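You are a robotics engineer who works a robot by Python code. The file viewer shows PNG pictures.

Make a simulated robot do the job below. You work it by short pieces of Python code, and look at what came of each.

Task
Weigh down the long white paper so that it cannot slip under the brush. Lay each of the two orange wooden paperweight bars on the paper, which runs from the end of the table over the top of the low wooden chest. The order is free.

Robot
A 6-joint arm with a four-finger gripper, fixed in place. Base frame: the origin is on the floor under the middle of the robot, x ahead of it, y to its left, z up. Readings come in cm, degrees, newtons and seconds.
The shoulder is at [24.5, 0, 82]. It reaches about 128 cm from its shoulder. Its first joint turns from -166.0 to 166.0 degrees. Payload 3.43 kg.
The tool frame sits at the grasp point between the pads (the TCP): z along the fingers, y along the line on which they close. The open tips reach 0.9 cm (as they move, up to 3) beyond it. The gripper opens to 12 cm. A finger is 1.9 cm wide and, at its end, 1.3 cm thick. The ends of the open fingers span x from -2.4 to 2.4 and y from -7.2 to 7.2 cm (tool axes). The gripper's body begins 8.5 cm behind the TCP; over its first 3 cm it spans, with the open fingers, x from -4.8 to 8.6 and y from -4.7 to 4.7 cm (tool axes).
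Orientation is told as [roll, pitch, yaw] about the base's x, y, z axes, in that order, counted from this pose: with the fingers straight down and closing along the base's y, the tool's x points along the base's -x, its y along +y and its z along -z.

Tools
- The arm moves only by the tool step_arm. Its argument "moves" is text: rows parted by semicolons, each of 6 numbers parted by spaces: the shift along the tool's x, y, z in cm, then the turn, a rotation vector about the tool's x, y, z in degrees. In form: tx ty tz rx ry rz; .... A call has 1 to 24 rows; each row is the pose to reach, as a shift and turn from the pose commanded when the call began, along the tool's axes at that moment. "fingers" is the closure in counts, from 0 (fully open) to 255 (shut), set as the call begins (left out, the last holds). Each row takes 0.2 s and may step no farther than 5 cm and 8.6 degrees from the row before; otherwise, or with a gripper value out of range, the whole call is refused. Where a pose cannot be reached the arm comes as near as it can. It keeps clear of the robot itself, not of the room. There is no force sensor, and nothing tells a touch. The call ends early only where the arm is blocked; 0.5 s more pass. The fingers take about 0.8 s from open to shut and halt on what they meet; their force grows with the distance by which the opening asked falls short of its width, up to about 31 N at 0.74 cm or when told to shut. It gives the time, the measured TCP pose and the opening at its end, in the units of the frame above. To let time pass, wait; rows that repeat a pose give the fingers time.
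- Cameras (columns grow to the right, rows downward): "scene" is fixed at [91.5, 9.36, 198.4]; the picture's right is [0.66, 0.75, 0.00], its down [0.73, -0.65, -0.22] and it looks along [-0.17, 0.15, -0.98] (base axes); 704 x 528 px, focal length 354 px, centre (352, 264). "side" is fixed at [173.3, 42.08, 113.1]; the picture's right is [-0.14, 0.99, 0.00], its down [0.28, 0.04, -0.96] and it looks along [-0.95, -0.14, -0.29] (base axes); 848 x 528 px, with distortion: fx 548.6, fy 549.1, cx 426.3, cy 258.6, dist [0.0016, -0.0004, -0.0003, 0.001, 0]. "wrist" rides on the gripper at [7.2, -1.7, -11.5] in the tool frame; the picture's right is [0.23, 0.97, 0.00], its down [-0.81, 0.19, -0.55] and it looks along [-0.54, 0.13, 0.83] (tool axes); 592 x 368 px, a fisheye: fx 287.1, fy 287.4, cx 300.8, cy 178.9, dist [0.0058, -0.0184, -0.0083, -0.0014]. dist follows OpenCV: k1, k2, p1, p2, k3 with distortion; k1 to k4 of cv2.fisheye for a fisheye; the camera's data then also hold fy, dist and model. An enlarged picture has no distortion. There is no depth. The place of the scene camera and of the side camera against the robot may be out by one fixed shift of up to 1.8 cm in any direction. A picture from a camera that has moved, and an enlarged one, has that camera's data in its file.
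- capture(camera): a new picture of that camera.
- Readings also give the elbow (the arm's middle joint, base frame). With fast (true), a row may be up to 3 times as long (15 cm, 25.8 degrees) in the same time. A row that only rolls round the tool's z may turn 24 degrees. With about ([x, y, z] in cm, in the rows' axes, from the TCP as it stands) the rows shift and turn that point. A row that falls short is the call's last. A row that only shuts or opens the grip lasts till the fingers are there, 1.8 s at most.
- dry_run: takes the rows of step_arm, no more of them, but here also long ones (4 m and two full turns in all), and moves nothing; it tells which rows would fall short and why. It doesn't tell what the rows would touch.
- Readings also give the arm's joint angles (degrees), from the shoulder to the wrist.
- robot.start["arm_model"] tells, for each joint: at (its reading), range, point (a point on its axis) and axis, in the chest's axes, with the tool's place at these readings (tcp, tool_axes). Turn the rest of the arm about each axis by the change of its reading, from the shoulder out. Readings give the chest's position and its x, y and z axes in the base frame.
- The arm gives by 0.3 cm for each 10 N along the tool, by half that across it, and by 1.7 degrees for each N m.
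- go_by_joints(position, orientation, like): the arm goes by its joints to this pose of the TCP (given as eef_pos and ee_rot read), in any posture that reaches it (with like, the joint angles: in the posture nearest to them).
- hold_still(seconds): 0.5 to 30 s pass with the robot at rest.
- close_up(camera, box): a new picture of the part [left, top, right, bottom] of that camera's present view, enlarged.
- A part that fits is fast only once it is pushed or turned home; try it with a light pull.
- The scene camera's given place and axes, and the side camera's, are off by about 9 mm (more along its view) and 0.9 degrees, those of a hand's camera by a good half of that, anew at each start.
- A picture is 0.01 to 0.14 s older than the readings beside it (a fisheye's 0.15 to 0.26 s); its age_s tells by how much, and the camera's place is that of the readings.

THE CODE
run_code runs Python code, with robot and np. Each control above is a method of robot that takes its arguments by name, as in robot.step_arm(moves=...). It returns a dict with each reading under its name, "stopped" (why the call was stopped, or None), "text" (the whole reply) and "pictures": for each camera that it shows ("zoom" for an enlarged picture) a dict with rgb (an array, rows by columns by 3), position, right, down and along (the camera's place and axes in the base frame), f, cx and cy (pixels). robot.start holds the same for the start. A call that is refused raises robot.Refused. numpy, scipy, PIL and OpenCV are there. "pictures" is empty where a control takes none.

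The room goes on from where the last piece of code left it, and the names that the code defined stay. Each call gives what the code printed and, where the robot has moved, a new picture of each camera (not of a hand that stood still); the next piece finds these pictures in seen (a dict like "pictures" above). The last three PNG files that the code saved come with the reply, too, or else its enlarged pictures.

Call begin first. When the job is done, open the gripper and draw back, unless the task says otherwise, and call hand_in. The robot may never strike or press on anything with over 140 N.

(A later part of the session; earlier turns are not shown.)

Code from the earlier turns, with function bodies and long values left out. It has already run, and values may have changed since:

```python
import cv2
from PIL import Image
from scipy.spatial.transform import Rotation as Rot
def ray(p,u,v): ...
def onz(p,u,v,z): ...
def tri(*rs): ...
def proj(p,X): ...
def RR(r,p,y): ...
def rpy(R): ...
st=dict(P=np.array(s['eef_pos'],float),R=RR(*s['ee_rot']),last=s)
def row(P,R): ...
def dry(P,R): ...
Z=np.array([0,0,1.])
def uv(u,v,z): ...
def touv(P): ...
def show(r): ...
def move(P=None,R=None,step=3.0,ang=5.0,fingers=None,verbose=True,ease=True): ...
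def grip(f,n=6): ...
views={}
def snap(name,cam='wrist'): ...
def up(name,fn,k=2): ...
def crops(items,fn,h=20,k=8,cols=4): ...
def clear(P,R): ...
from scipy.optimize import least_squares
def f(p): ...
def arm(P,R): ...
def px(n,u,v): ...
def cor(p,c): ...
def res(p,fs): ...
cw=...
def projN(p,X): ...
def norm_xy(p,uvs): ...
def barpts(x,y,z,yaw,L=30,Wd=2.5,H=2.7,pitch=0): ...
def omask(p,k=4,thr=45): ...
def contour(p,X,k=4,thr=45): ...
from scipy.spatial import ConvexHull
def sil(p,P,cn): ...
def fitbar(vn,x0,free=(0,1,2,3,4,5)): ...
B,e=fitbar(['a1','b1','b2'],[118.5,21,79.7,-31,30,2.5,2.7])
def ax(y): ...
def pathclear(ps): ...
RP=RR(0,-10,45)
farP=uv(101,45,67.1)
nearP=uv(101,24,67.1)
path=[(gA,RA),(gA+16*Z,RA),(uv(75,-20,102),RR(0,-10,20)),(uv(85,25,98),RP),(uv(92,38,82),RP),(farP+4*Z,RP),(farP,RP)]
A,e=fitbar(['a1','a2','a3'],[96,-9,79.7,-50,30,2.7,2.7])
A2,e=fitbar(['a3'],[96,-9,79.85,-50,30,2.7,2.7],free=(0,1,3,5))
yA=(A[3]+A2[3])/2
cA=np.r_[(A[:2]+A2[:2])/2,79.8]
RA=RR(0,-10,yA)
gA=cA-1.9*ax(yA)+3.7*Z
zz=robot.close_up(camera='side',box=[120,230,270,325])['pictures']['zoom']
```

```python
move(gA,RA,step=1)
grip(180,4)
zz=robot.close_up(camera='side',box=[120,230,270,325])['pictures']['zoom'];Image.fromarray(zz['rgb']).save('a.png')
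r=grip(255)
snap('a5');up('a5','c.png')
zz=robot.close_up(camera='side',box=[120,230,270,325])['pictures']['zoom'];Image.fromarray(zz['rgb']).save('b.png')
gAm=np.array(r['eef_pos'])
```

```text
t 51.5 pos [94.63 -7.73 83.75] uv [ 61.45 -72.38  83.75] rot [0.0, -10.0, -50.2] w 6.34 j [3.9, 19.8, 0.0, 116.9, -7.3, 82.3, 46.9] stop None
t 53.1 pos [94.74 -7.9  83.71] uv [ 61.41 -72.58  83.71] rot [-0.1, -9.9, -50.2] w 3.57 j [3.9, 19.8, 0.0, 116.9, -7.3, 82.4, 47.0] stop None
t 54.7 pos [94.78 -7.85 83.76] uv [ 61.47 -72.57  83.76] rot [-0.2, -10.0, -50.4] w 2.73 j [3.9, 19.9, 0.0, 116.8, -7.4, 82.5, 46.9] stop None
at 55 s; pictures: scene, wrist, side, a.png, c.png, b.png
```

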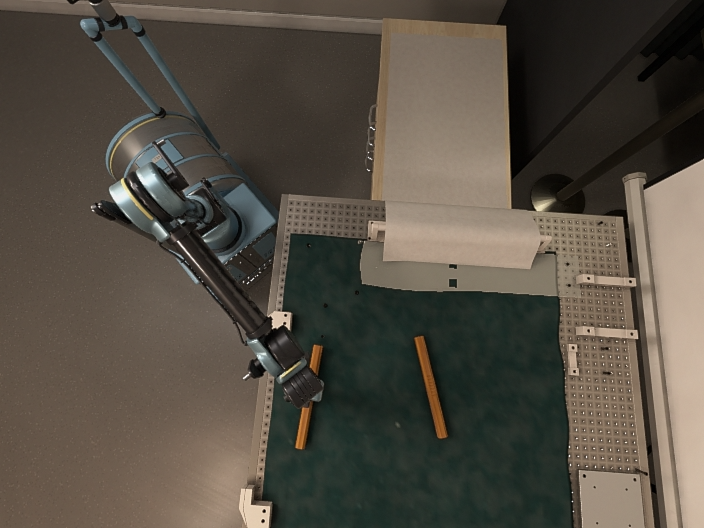

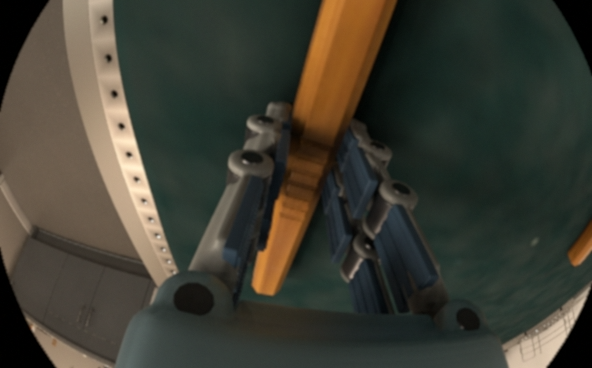

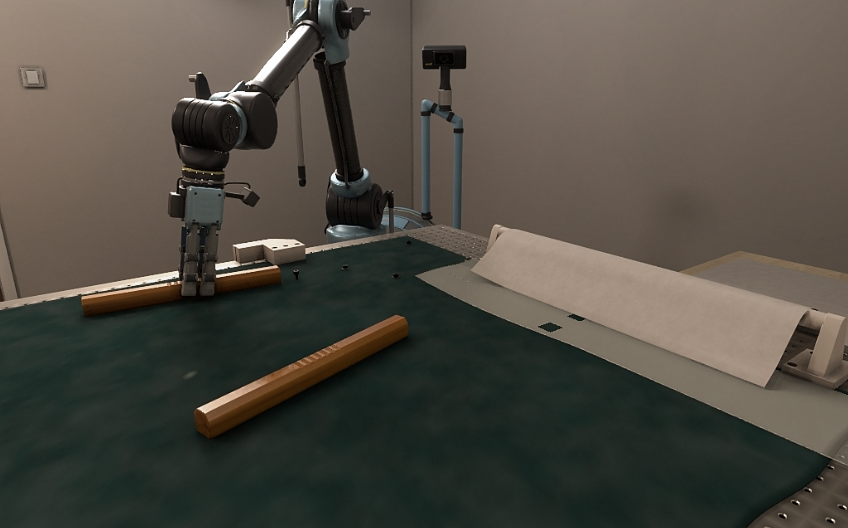

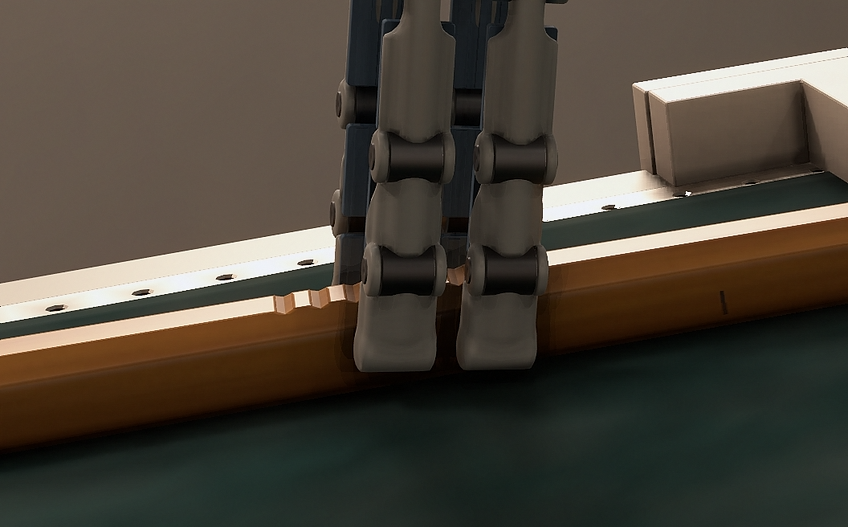

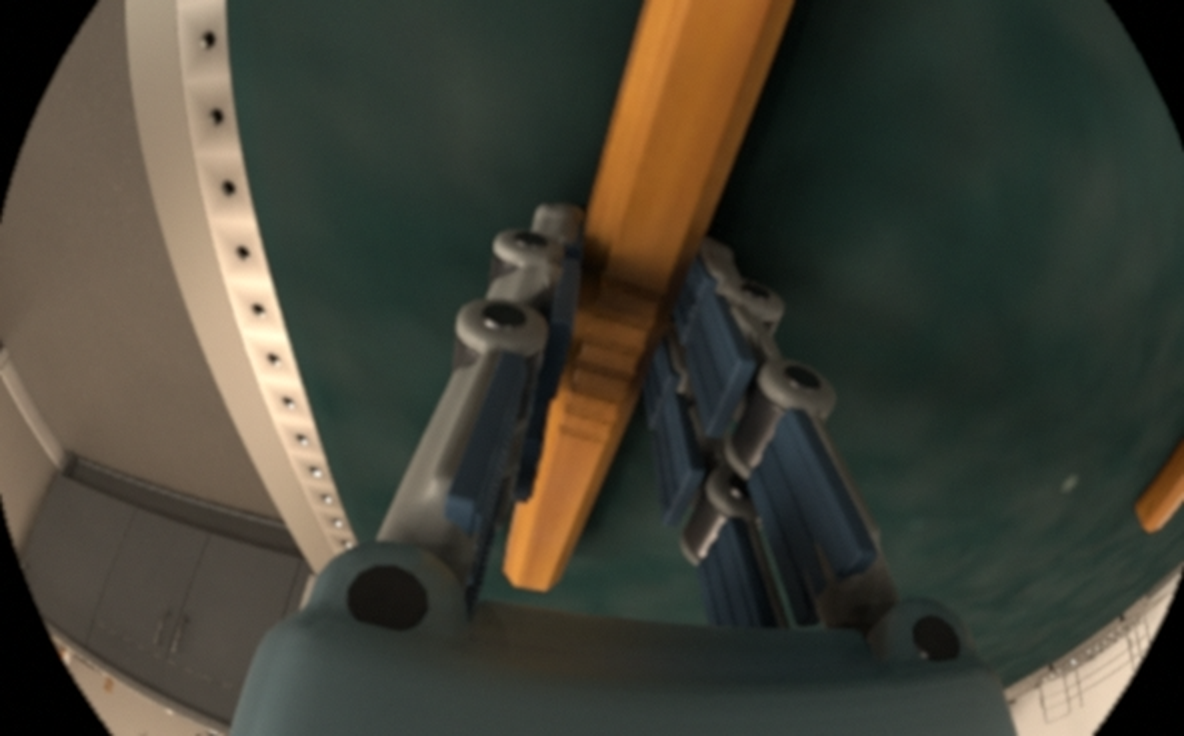

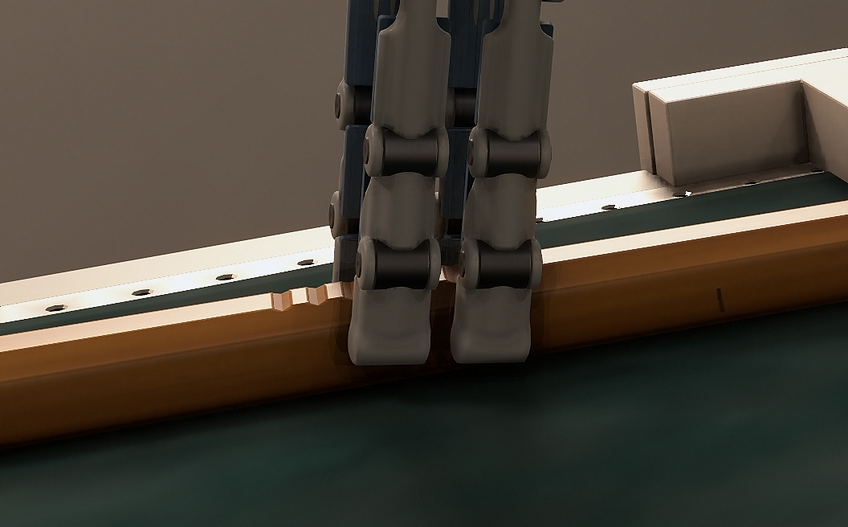

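```python
move(gA+3*Z,RA,step=1)
snap('a6')
move(gA+18*Z,RA,step=2.5)
snap('a7')
def cmp(ns,fn):
    Image.fromarray(np.hstack([views[n]['rgb'] for n in ns])).save(fn)
cmp(['a5','a7'],'a.png')
def endpix(n):
    c=contour(cor(views[n],cw),views[n]['position']+20*views[n]['along']+5.5*views[n]['down']-2*views[n]['right'])
    return c[c[:,1]>c[:,1].max()-3].mean(0)
for n in ['a5','a6','a7']: print(endpix(n))
```

```text
t 57.0 pos [94.69 -7.88 86.66] uv [ 61.38 -72.53  86.66] rot [-0.1, -10.0, -50.4] w 2.73 j [3.9, 18.3, 0.0, 113.2, -7.3, 82.5, 46.9] stop None
t 59.8 pos [ 94.69  -7.78 101.76] uv [ 61.45 -72.46 101.76] rot [-0.1, -10.0, -50.4] w 2.73 j [3.9, 14.0, 0.0, 94.5, -7.3, 82.5, 47.0] stop None
[266.1  294.27]
[265.62 294.18]
[265.88 294.2 ]
at 60 s; pictures: scene, wrist, side, a.png
```

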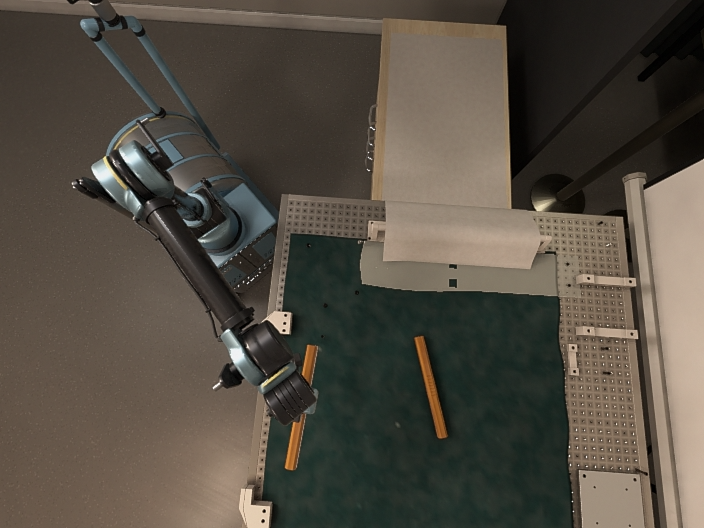

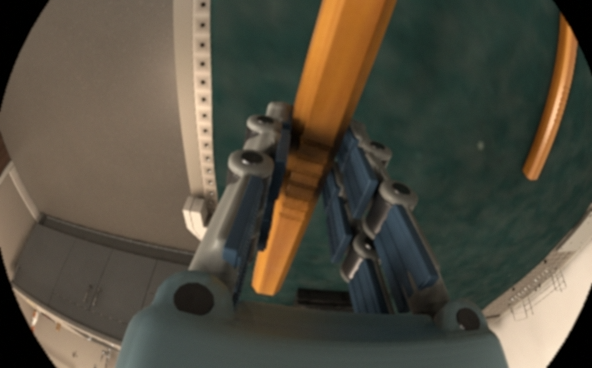

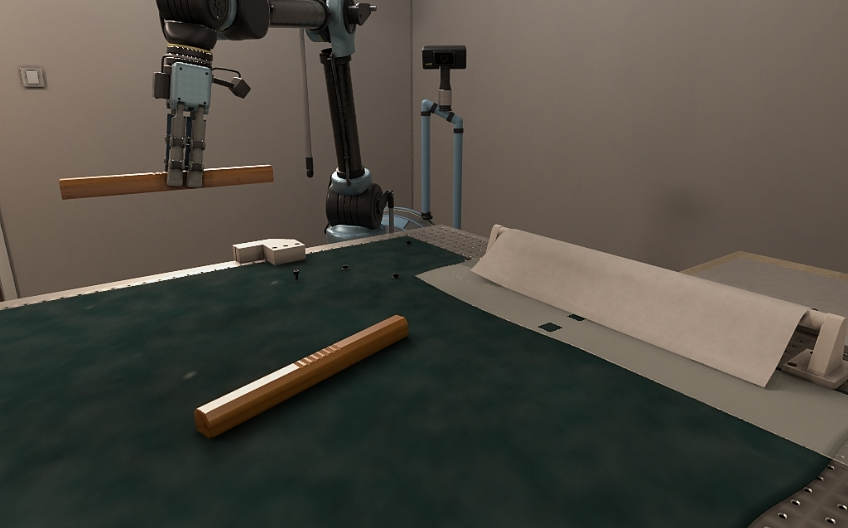

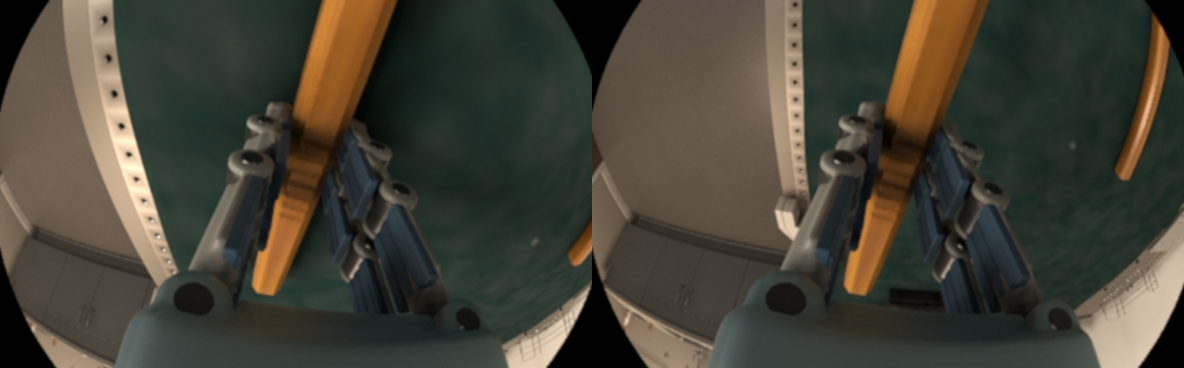

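```python
path=[(st['P'],st['R']),(uv(72,-25,102),RR(0,-10,15)),(uv(78,32,100),RP),(uv(90,43,82),RP),(farP+6*Z,RP)]
print(pathclear(path))
for P,R in path[1:]:
    r=move(P,R,step=2.6,ang=4)
print(r['elbow'])
snap('a8');up('a8','a.png');print(endpix('a8'))
```

```text
[24.8, 10.0, 5.7, 9.7]
t 66.2 pos [ 68.56  33.01 102.12] uv [ 71.82 -25.14 102.12] rot [-0.4, -9.9, 14.9] w 2.73 j [-40.0, -4.6, 0.0, 96.1, -5.1, 80.7, 25.6] stop None
t 73.5 pos [32.39 77.5  99.93] uv [77.7  31.9  99.93] rot [-0.1, -10.1, 45.1] w 2.73 j [-87.5, 24.3, 0.0, 94.1, -7.7, 82.6, 43.0] stop None
t 76.6 pos [33.17 93.77 81.83] uv [89.76 42.85 81.83] rot [-0.2, -10.1, 45.1] w 2.73 j [-87.4, 48.9, 0.0, 101.2, -7.7, 82.6, 42.8] stop None
t 78.6 pos [ 39.6  103.    72.93] uv [100.83  44.83  72.93] rot [-0.2, -10.0, 45.1] w 2.73 j [-83.9, 68.8, 0.0, 93.4, -7.2, 82.2, 39.3] stop None
[29.5, 46.38, 99.96]
[265.38 293.15]
at 79 s; pictures: scene, wrist, side, a.png
```

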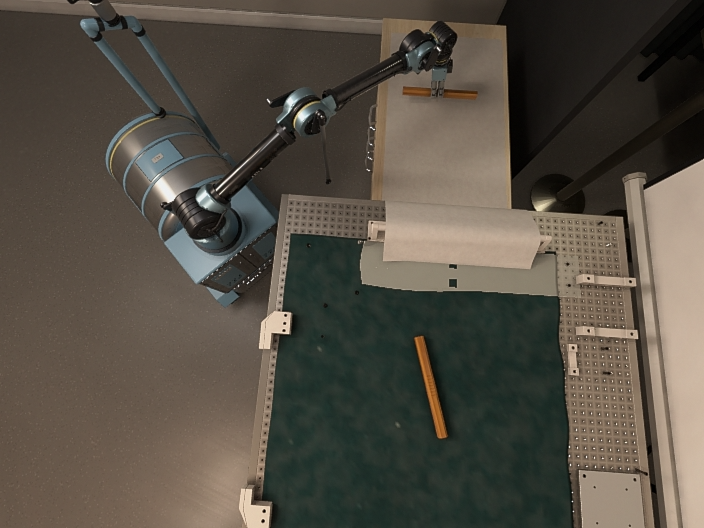

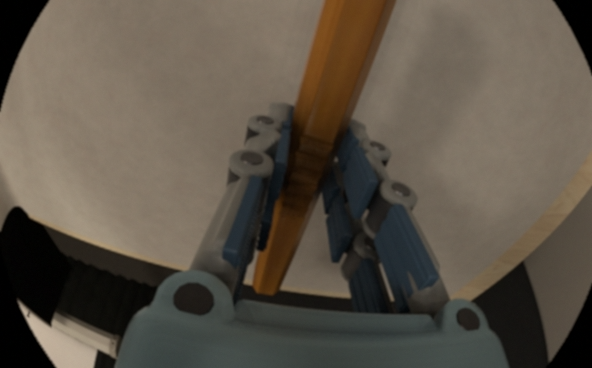

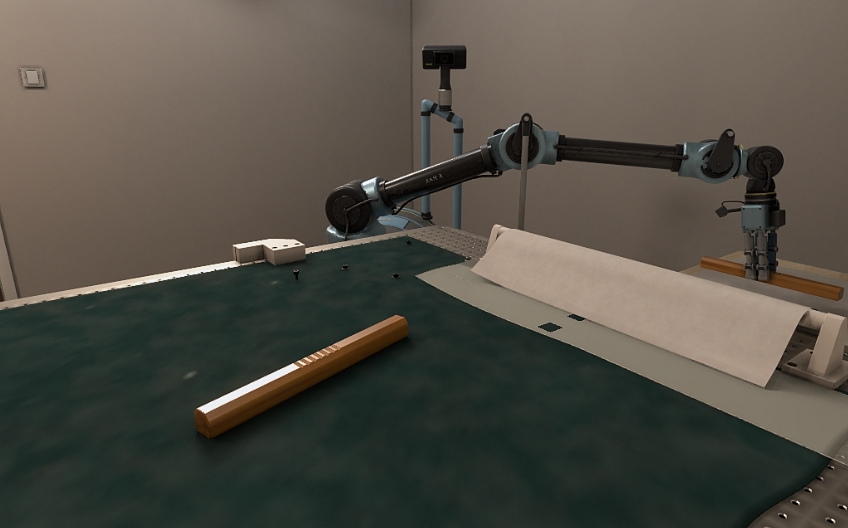

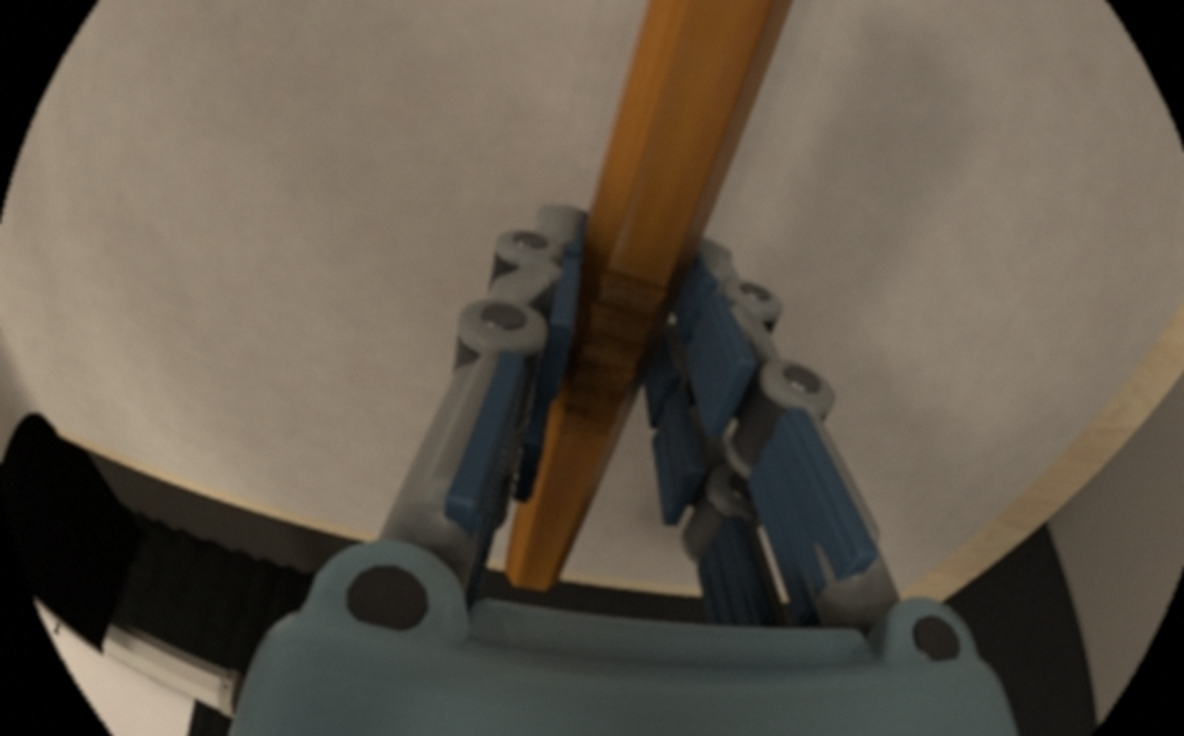

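```python
def down(u,v,zs,R,tag):
    log=[]
    for z in zs:
        move(uv(u,v,z),R,step=1,verbose=False)
        r=robot.hold_still(seconds=0.5)
        n=f'{tag}{z:.1f}'; views[n]=robot.capture(camera='wrist')['pictures']['wrist']
        try: ep=endpix(n)
        except Exception as ex: ep=None
        d=r['eef_pos'][2]-z
        print(f'{z:.1f}',touv(r['eef_pos']),f'dz {d:.2f}',r['ee_rot'],r['width'],r['joint angles'],ep)
        log.append(d)
        if len(log)>2 and d-np.mean(log[:2])>0.3: print('contact');break
down(101.5,45,[70,69,68.5,68.1,67.8],RP,'d')
cmp(['d70.0','d67.8'],'a.png')
zz=robot.close_up(camera='side',box=[680,230,848,335])['pictures']['zoom'];Image.fromarray(zz['rgb']).save('b.png')
```

```text
70.0 [101.36  44.98  69.9 ] dz -0.10 [-0.2, -10.1, 45.1] 2.73 [-83.7, 71.0, 0.0, 95.0, -7.2, 82.2, 39.2] [265.35 292.6 ]
69.0 [101.35  44.95  69.05] dz 0.05 [-0.2, -10.1, 45.1] 2.73 [-83.7, 71.1, 0.0, 96.3, -7.2, 82.2, 39.2] [265.35 292.7 ]
68.5 [101.25  44.89  68.49] dz -0.01 [-0.2, -10.1, 45.1] 2.73 [-83.7, 71.1, 0.0, 96.8, -7.2, 82.2, 39.2] [265.88 293.1 ]
68.1 [101.29  44.94  67.97] dz -0.13 [-0.2, -10.1, 45.1] 2.73 [-83.7, 71.3, 0.0, 97.2, -7.2, 82.2, 39.2] [265.55 292.57]
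67.8 [101.34  44.92  67.67] dz -0.13 [-0.2, -10.1, 45.1] 2.73 [-83.7, 71.6, 0.0, 97.3, -7.2, 82.2, 39.2] [266.07 292.8 ]
at 86 s; pictures: scene, wrist, side, a.png, b.png
```

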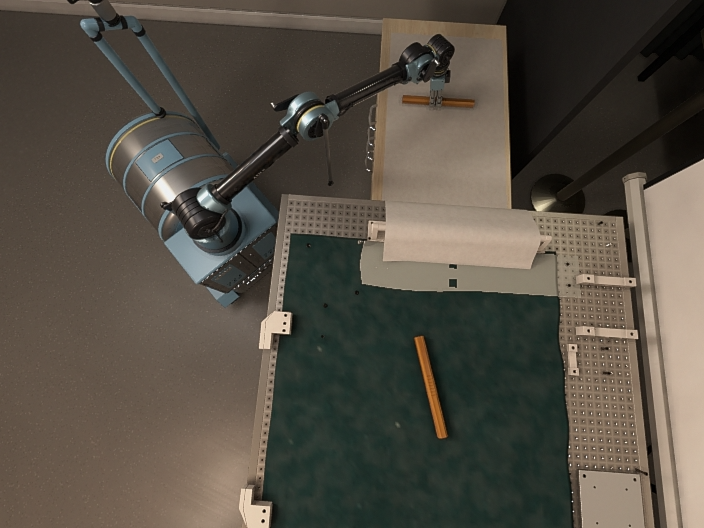

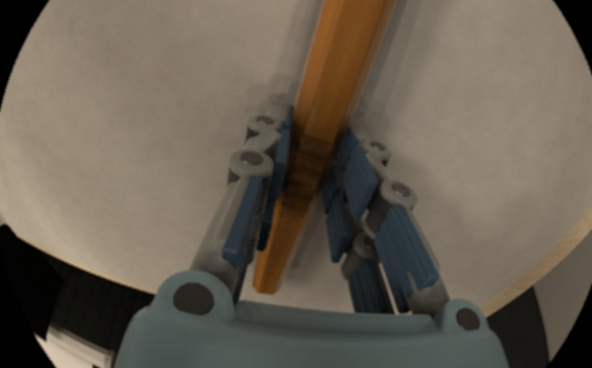

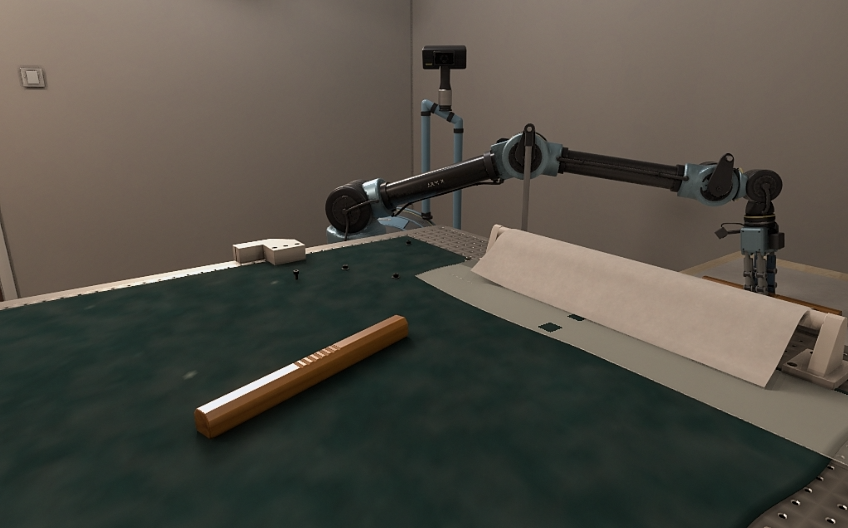

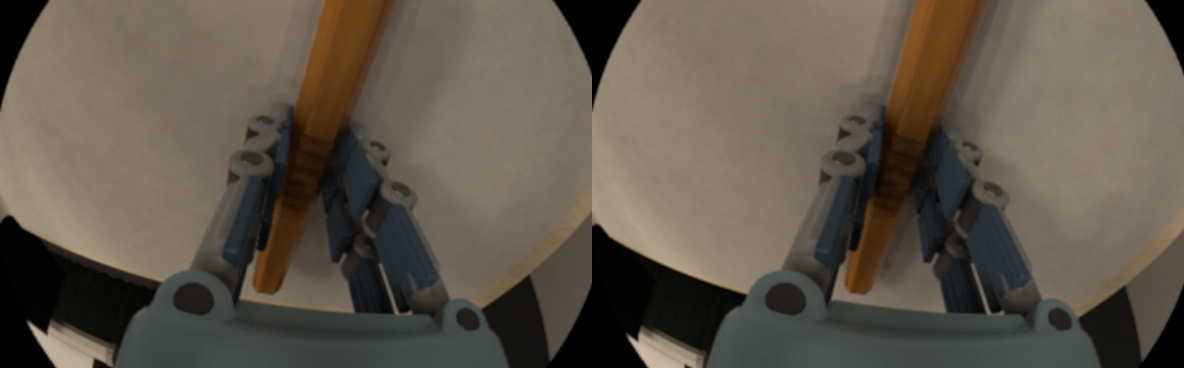

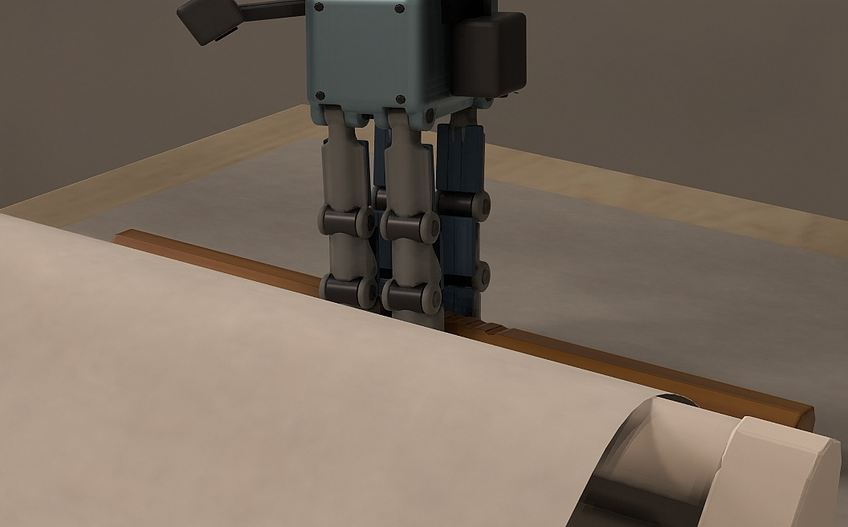

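```python
down(101.5,45,[67.5,67.2,66.9,66.6],RP,'d')
ks=[k for k in views if k.startswith('d')]
cmp(ks[-2:],'a.png')
```

```text
67.5 [101.31  44.95  67.63] dz 0.13 [-0.2, -10.2, 45.1] 2.69 [-83.7, 71.3, 0.0, 97.7, -7.3, 82.1, 39.2] [265.38 292.4 ]
67.2 [101.31  44.96  67.62] dz 0.42 [-0.2, -10.2, 45.1] 2.69 [-83.7, 71.4, 0.0, 97.7, -7.3, 82.1, 39.2] [265.38 292.43]
66.9 [101.31  44.96  67.62] dz 0.72 [-0.2, -10.2, 45.1] 2.69 [-83.7, 71.5, 0.0, 97.7, -7.3, 82.1, 39.2] [265.12 292.79]
contact
at 91 s; pictures: scene, wrist, side, a.png
```

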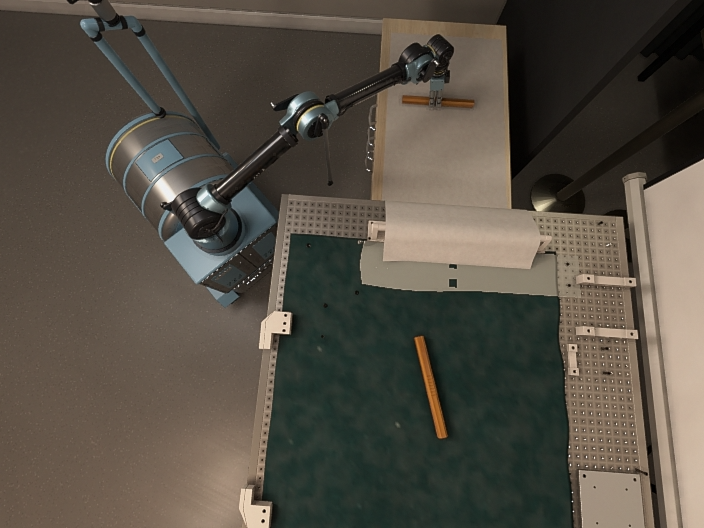

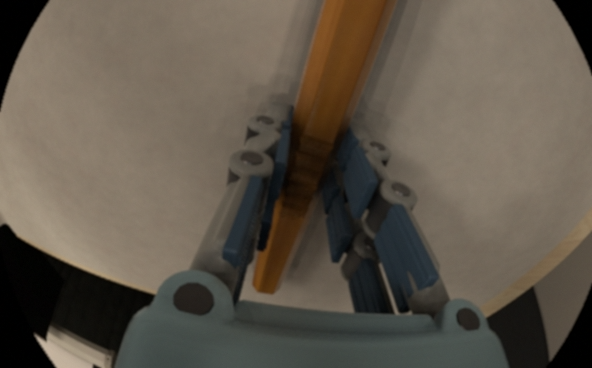

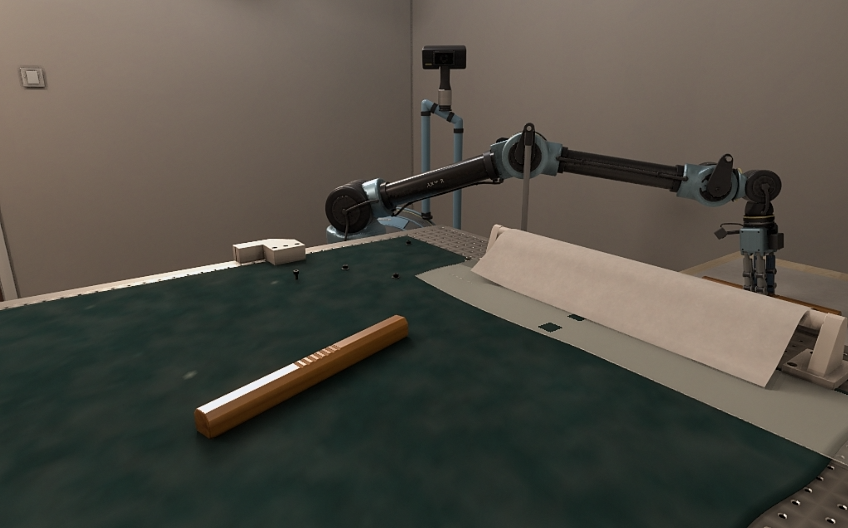

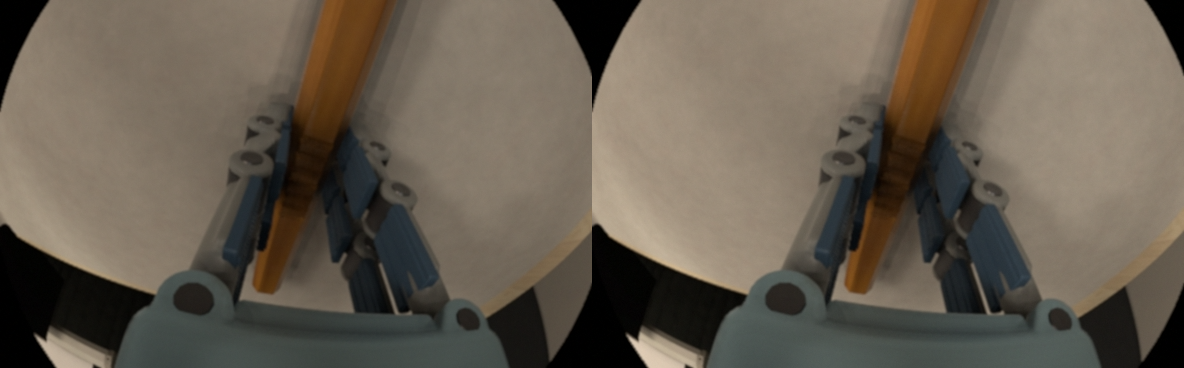

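```python
move(uv(101.5,45,67.65),RP,step=1)
grip(170,4); snap('r1')
grip(110,4)
move(uv(100,44.8,74),RP,step=1.5); snap('r2')
move(uv(90,43,84),RP,step=2.5); snap('r3')
cmp(['r1','r2'],'a.png')
zz=robot.close_up(camera='scene',box=[360,15,540,215])['pictures']['zoom'];Image.fromarray(zz['rgb']).save('b.png')
```

```text
t 91.2 pos [ 39.76 103.56  67.67] uv [101.34  45.11  67.67] rot [-0.2, -10.1, 45.1] w 2.69 j [-83.7, 71.6, 0.0, 97.5, -7.3, 82.1, 39.2] stop None
t 92.5 pos [ 39.87 103.41  67.65] uv [101.31  44.93  67.65] rot [-0.1, -10.0, 45.1] w 3.95 j [-83.7, 71.5, 0.0, 97.4, -7.2, 82.2, 39.2] stop None
t 94.2 pos [ 39.83 103.43  67.53] uv [101.3   44.97  67.53] rot [-0.1, -10.0, 45.1] w 6.82 j [-83.7, 71.6, 0.0, 97.4, -7.1, 82.2, 39.2] stop None
t 96.1 pos [ 38.83 102.07  73.86] uv [99.63 44.72 73.86] rot [-0.1, -10.0, 45.1] w 6.91 j [-84.2, 66.4, 0.0, 94.7, -7.2, 82.3, 39.7] stop None
t 98.8 pos [33.03 93.78 83.95] uv [89.67 42.96 83.95] rot [-0.1, -10.0, 45.1] w 6.88 j [-87.4, 48.5, 0.0, 98.9, -7.6, 82.6, 42.8] stop None
at 99 s; pictures: scene, wrist, side, a.png, b.png
```

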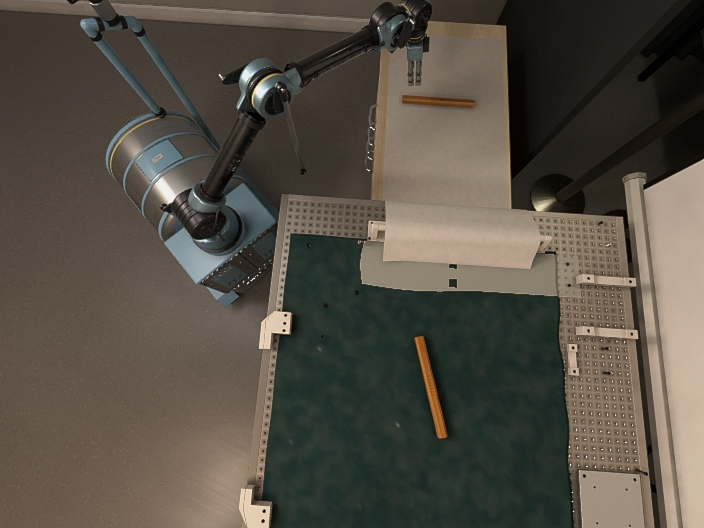

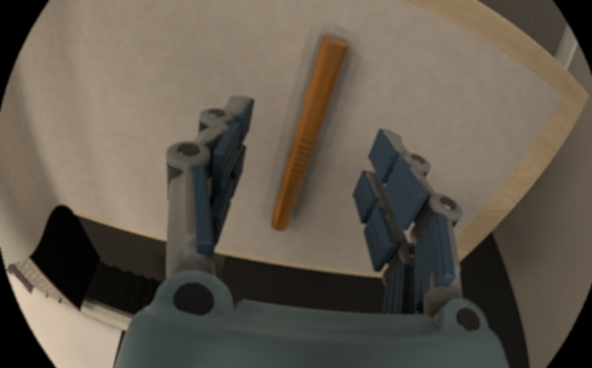

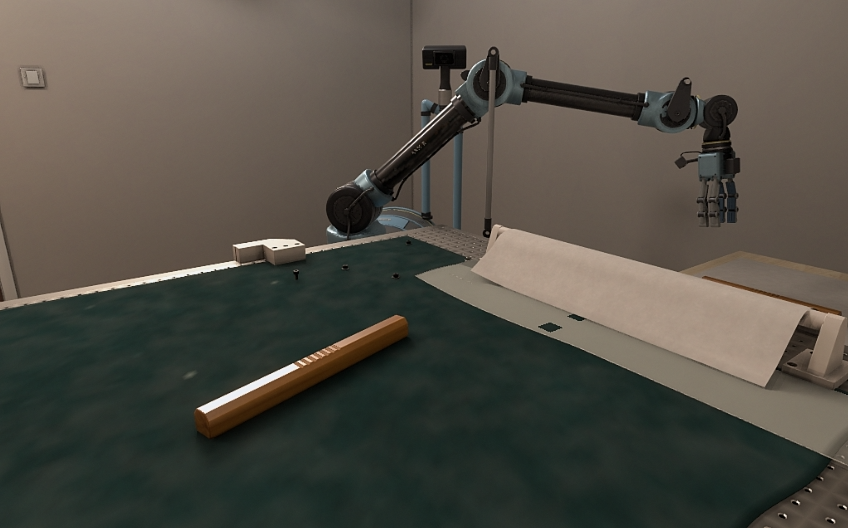

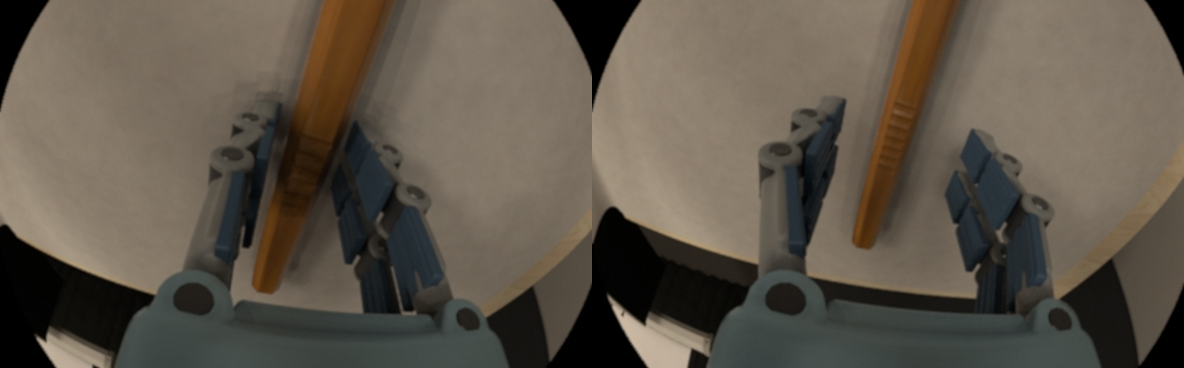

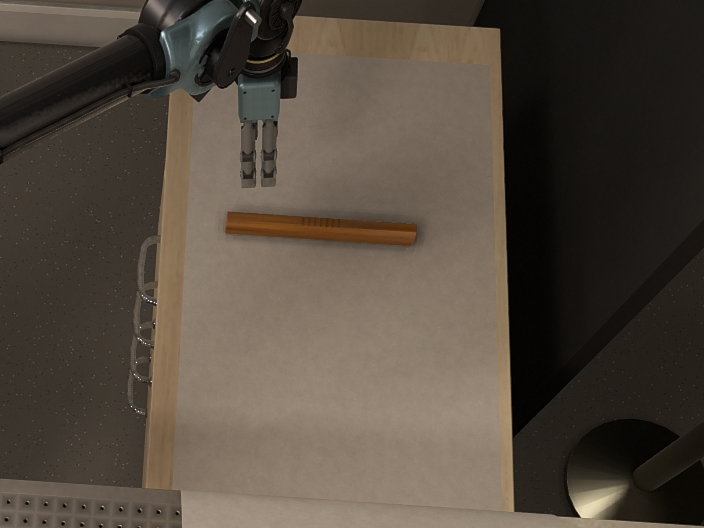

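```python
yB=-29.8;cB=np.array([118.4,20.9,79.8])
for pit in (0,-10,-15,-20):
    print(pit,[(off,round(clear(cB-off*ax(yB)+3.8*Z,RR(0,pit,yB)),1)) for off in (0,2,6,8,10,11,12)])
for dx in (8,10,12,14,16): print(dx,round(clear(cB-[dx,0,0]-1.9*ax(yB)+3.7*Z,RR(0,-10,yB)),1))
RB=RR(0,-12,yB); gB=cB-11.5*ax(yB)+3.85*Z
path=[(st['P'],st['R']),(uv(78,32,100),RP),(uv(76,-25,102),RR(0,-10,10)),(gB+8*Z-2*ax(yB),RB),(gB,RB)]
print(pathclear(path))
for P,R in path[1:-1]: r=move(P,R,step=3.2,ang=5)
snap('b3');up('b3','a.png')
B,e=fitbar(['b1','b2','b3'],[118.5,21,79.7,-30,30,2.7,2.7]);print(B,e)
```

```text
0 [(0, np.float64(-6.0)), (2, np.float64(-5.4)), (6, np.float64(-3.6)), (8, np.float64(-2.4)), (10, np.float64(-1.3)), (11, np.float64(-0.8)), (12, np.float64(-0.2))]
-10 [(0, np.float64(-4.7)), (2, np.float64(-3.6)), (6, np.float64(-1.2)), (8, np.float64(-0.2)), (10, np.float64(0.7)), (11, np.float64(1.2)), (12, np.float64(1.6))]
-15 [(0, np.float64(-3.6)), (2, np.float64(-2.4)), (6, np.float64(-0.3)), (8, np.float64(0.7)), (10, np.float64(1.5)), (11, np.float64(1.9)), (12, np.float64(2.3))]
-20 [(0, np.float64(-2.5)), (2, np.float64(-1.4)), (6, np.float64(0.5)), (8, np.float64(1.4)), (10, np.float64(2.2)), (11, np.float64(2.6)), (12, np.float64(2.9))]
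8 2.2
10 3.7
12 5.2
14 6.6
16 8.1
[5.7, 10.0, 4.0, 1.7]
t 102.3 pos [ 32.42  77.79 100.06] uv [ 77.93  32.08 100.06] rot [-0.1, -10.0, 45.1] w 6.84 j [-87.5, 24.6, 0.0, 93.8, -7.6, 82.7, 43.0] stop None
t 106.9 pos [ 71.43  36.04 102.17] uv [ 75.99 -25.02 102.17] rot [0.1, -9.9, 9.9] w 6.84 j [-40.6, 0.3, 0.0, 96.2, -5.5, 80.9, 31.1] stop None
t 110.3 pos [106.59  27.6   91.7 ] uv [ 94.89 -55.85  91.7 ] rot [-0.4, -12.2, -29.9] w 6.86 j [-21.6, 34.5, 0.0, 98.1, -10.0, 82.1, 52.2] stop None
[118.67  20.82  79.45 -29.91  30.56   2.84   2.7 ] 0.3477126192875643
at 111 s; pictures: scene, wrist, side, a.png
```

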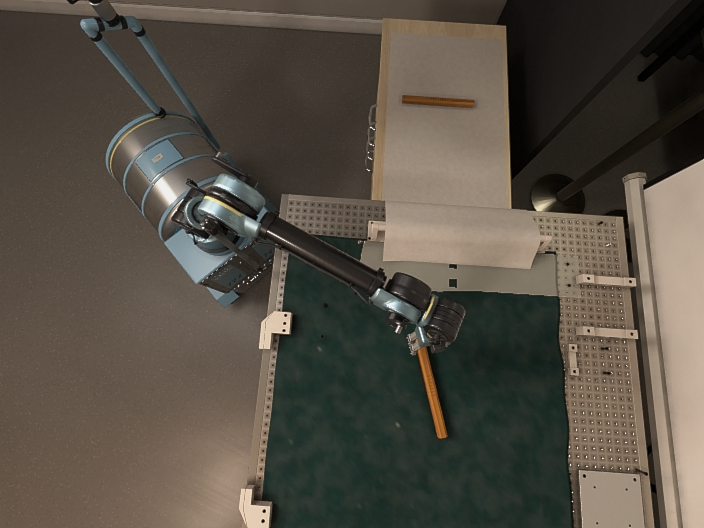

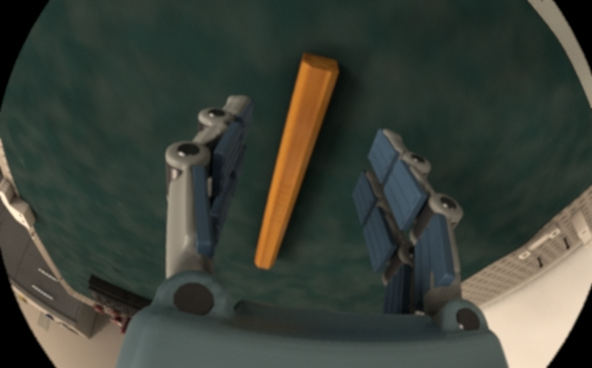

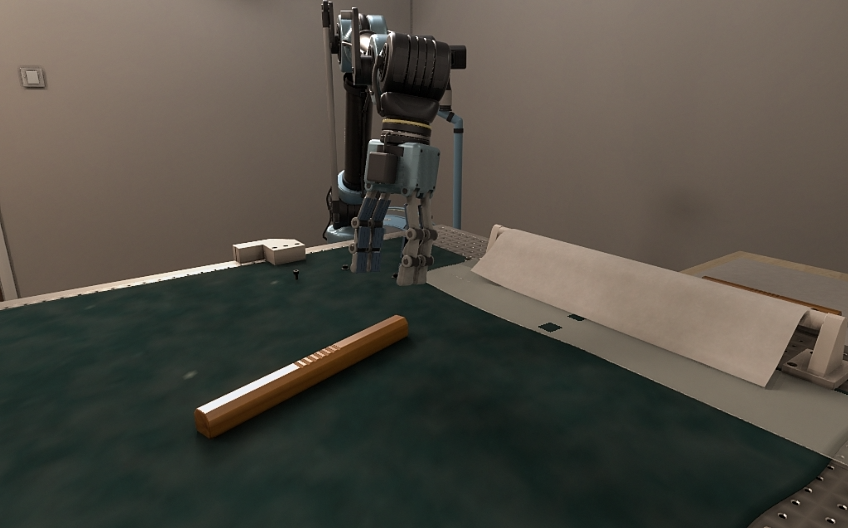

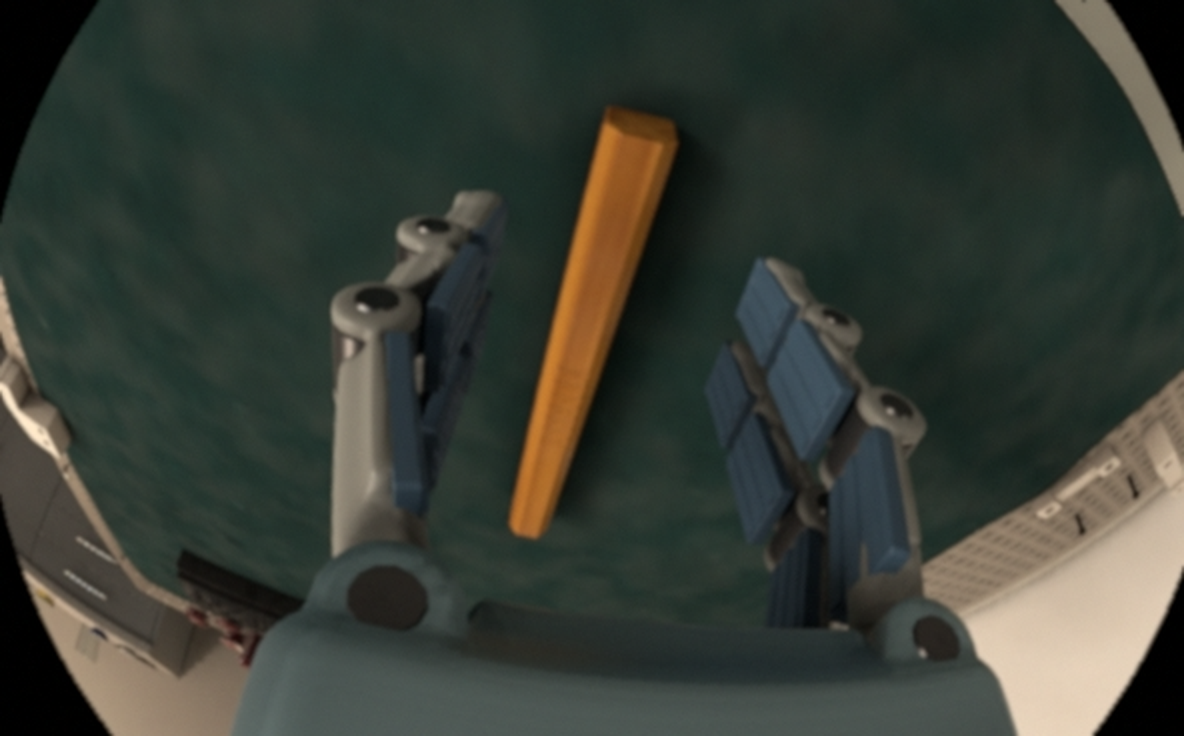

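```python
B2,e=fitbar(['b3'],[118.5,21,79.8,-30,30,2.7,2.7],free=(0,1,3,5));print(B2,e)
yB=B2[3];cB=np.r_[B2[:2],79.8]
RB=RR(0,-16,yB); gB=cB-12.3*ax(yB)+3.8*Z
print(gB,clear(gB,RB))
move(gB+4*Z,RB,step=1.5)
r=move(gB,RB,step=1);print(r['elbow'])
snap('b4');up('b4','a.png')
zz=robot.close_up(camera='side',box=[280,200,500,370])['pictures']['zoom'];Image.fromarray(zz['rgb']).save('b.png')
```

```text
[118.36  21.    79.8  -29.85  30.     2.79   2.7 ] 0.16412724187358635
[107.69  27.12  83.6 ] 2.560701667334328
t 113.1 pos [107.6   26.98  87.77] uv [ 95.16 -57.01  87.77] rot [-0.3, -15.9, -29.7] w 6.84 j [-21.8, 35.3, 0.0, 103.3, -13.1, 79.6, 52.8] stop None
t 115.1 pos [107.59  27.1   83.74] uv [ 95.24 -56.92  83.74] rot [-0.1, -16.0, -29.7] w 6.84 j [-21.8, 36.6, 0.0, 107.7, -13.1, 79.6, 52.9] stop None
[51.87, 11.15, 121.94]
at 116 s; pictures: scene, wrist, side, a.png, b.png
```

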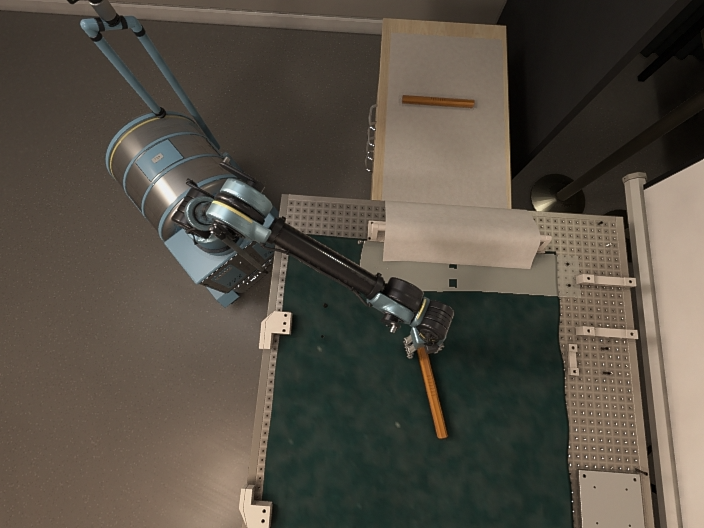

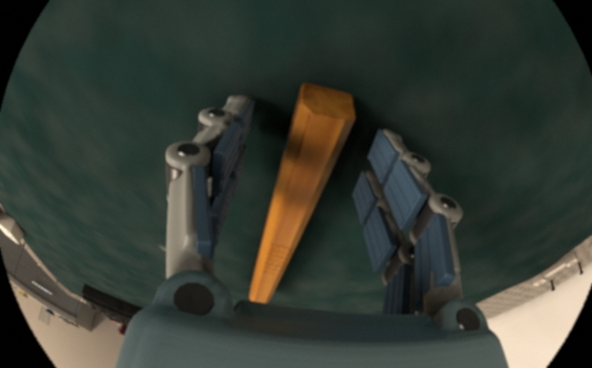

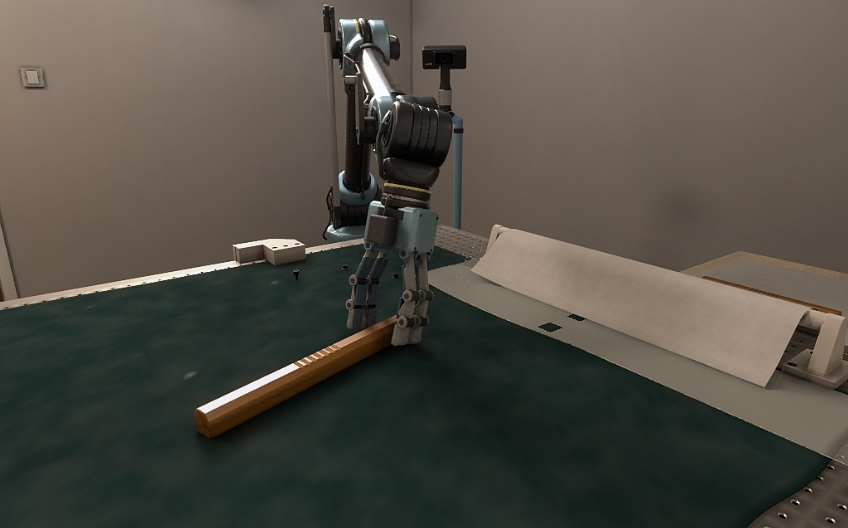

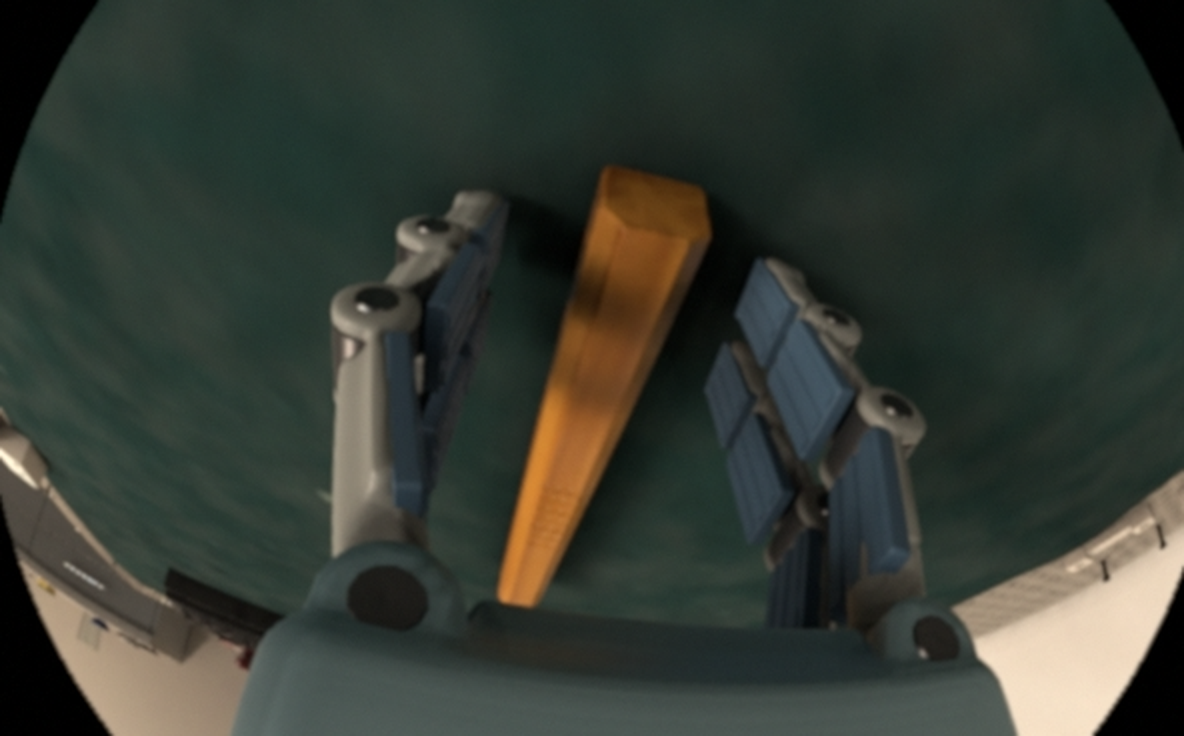

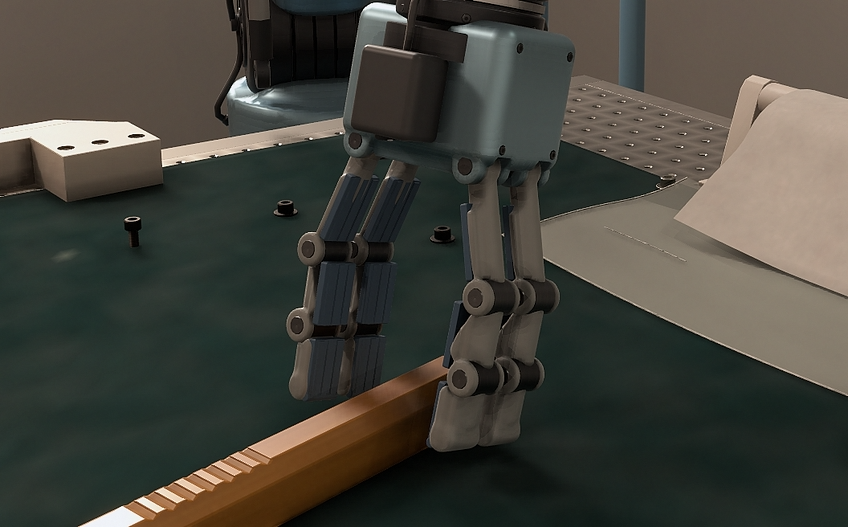

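```python
grip(180,4); grip(255)
move(gB+0.8*Z,RB,step=.5)
zz=robot.close_up(camera='side',box=[180,280,460,455])['pictures']['zoom'];Image.fromarray(zz['rgb']).save('a.png')
sh=np.array([-13,-1,0])
move(gB+0.8*Z+sh,RB,step=1.2)
move(gB+sh-0.05*Z,RB,step=.4)
zz=robot.close_up(camera='side',box=[180,250,460,425])['pictures']['zoom'];Image.fromarray(zz['rgb']).save('b.png')
```

```text
t 117.0 pos [107.62  27.08  83.76] uv [ 95.25 -56.95  83.76] rot [-0.1, -15.9, -29.7] w 3.59 j [-21.8, 36.6, 0.0, 107.7, -13.1, 79.7, 52.8] stop None
t 118.6 pos [107.55  26.9   83.82] uv [ 95.07 -57.03  83.82] rot [-0.2, -15.9, -29.7] w 2.7 j [-21.8, 36.5, 0.0, 107.7, -13.1, 79.7, 52.8] stop None
t 119.6 pos [107.65  26.89  84.6 ] uv [ 95.13 -57.11  84.6 ] rot [-0.3, -15.5, -29.6] w 2.7 j [-21.7, 36.3, 0.0, 106.7, -12.7, 79.9, 52.7] stop None
t 122.8 pos [94.55 25.96 84.66] uv [ 85.21 -48.5   84.66] rot [0.0, -16.2, -29.8] w 2.7 j [-25.0, 22.7, 0.0, 115.2, -13.7, 80.1, 56.1] stop None
t 124.1 pos [94.67 25.93 83.77] uv [ 85.28 -48.61  83.77] rot [0.0, -16.1, -29.8] w 2.7 j [-25.0, 23.2, 0.0, 116.0, -13.6, 80.2, 56.1] stop None
at 124 s; pictures: scene, wrist, side, a.png, b.png
```

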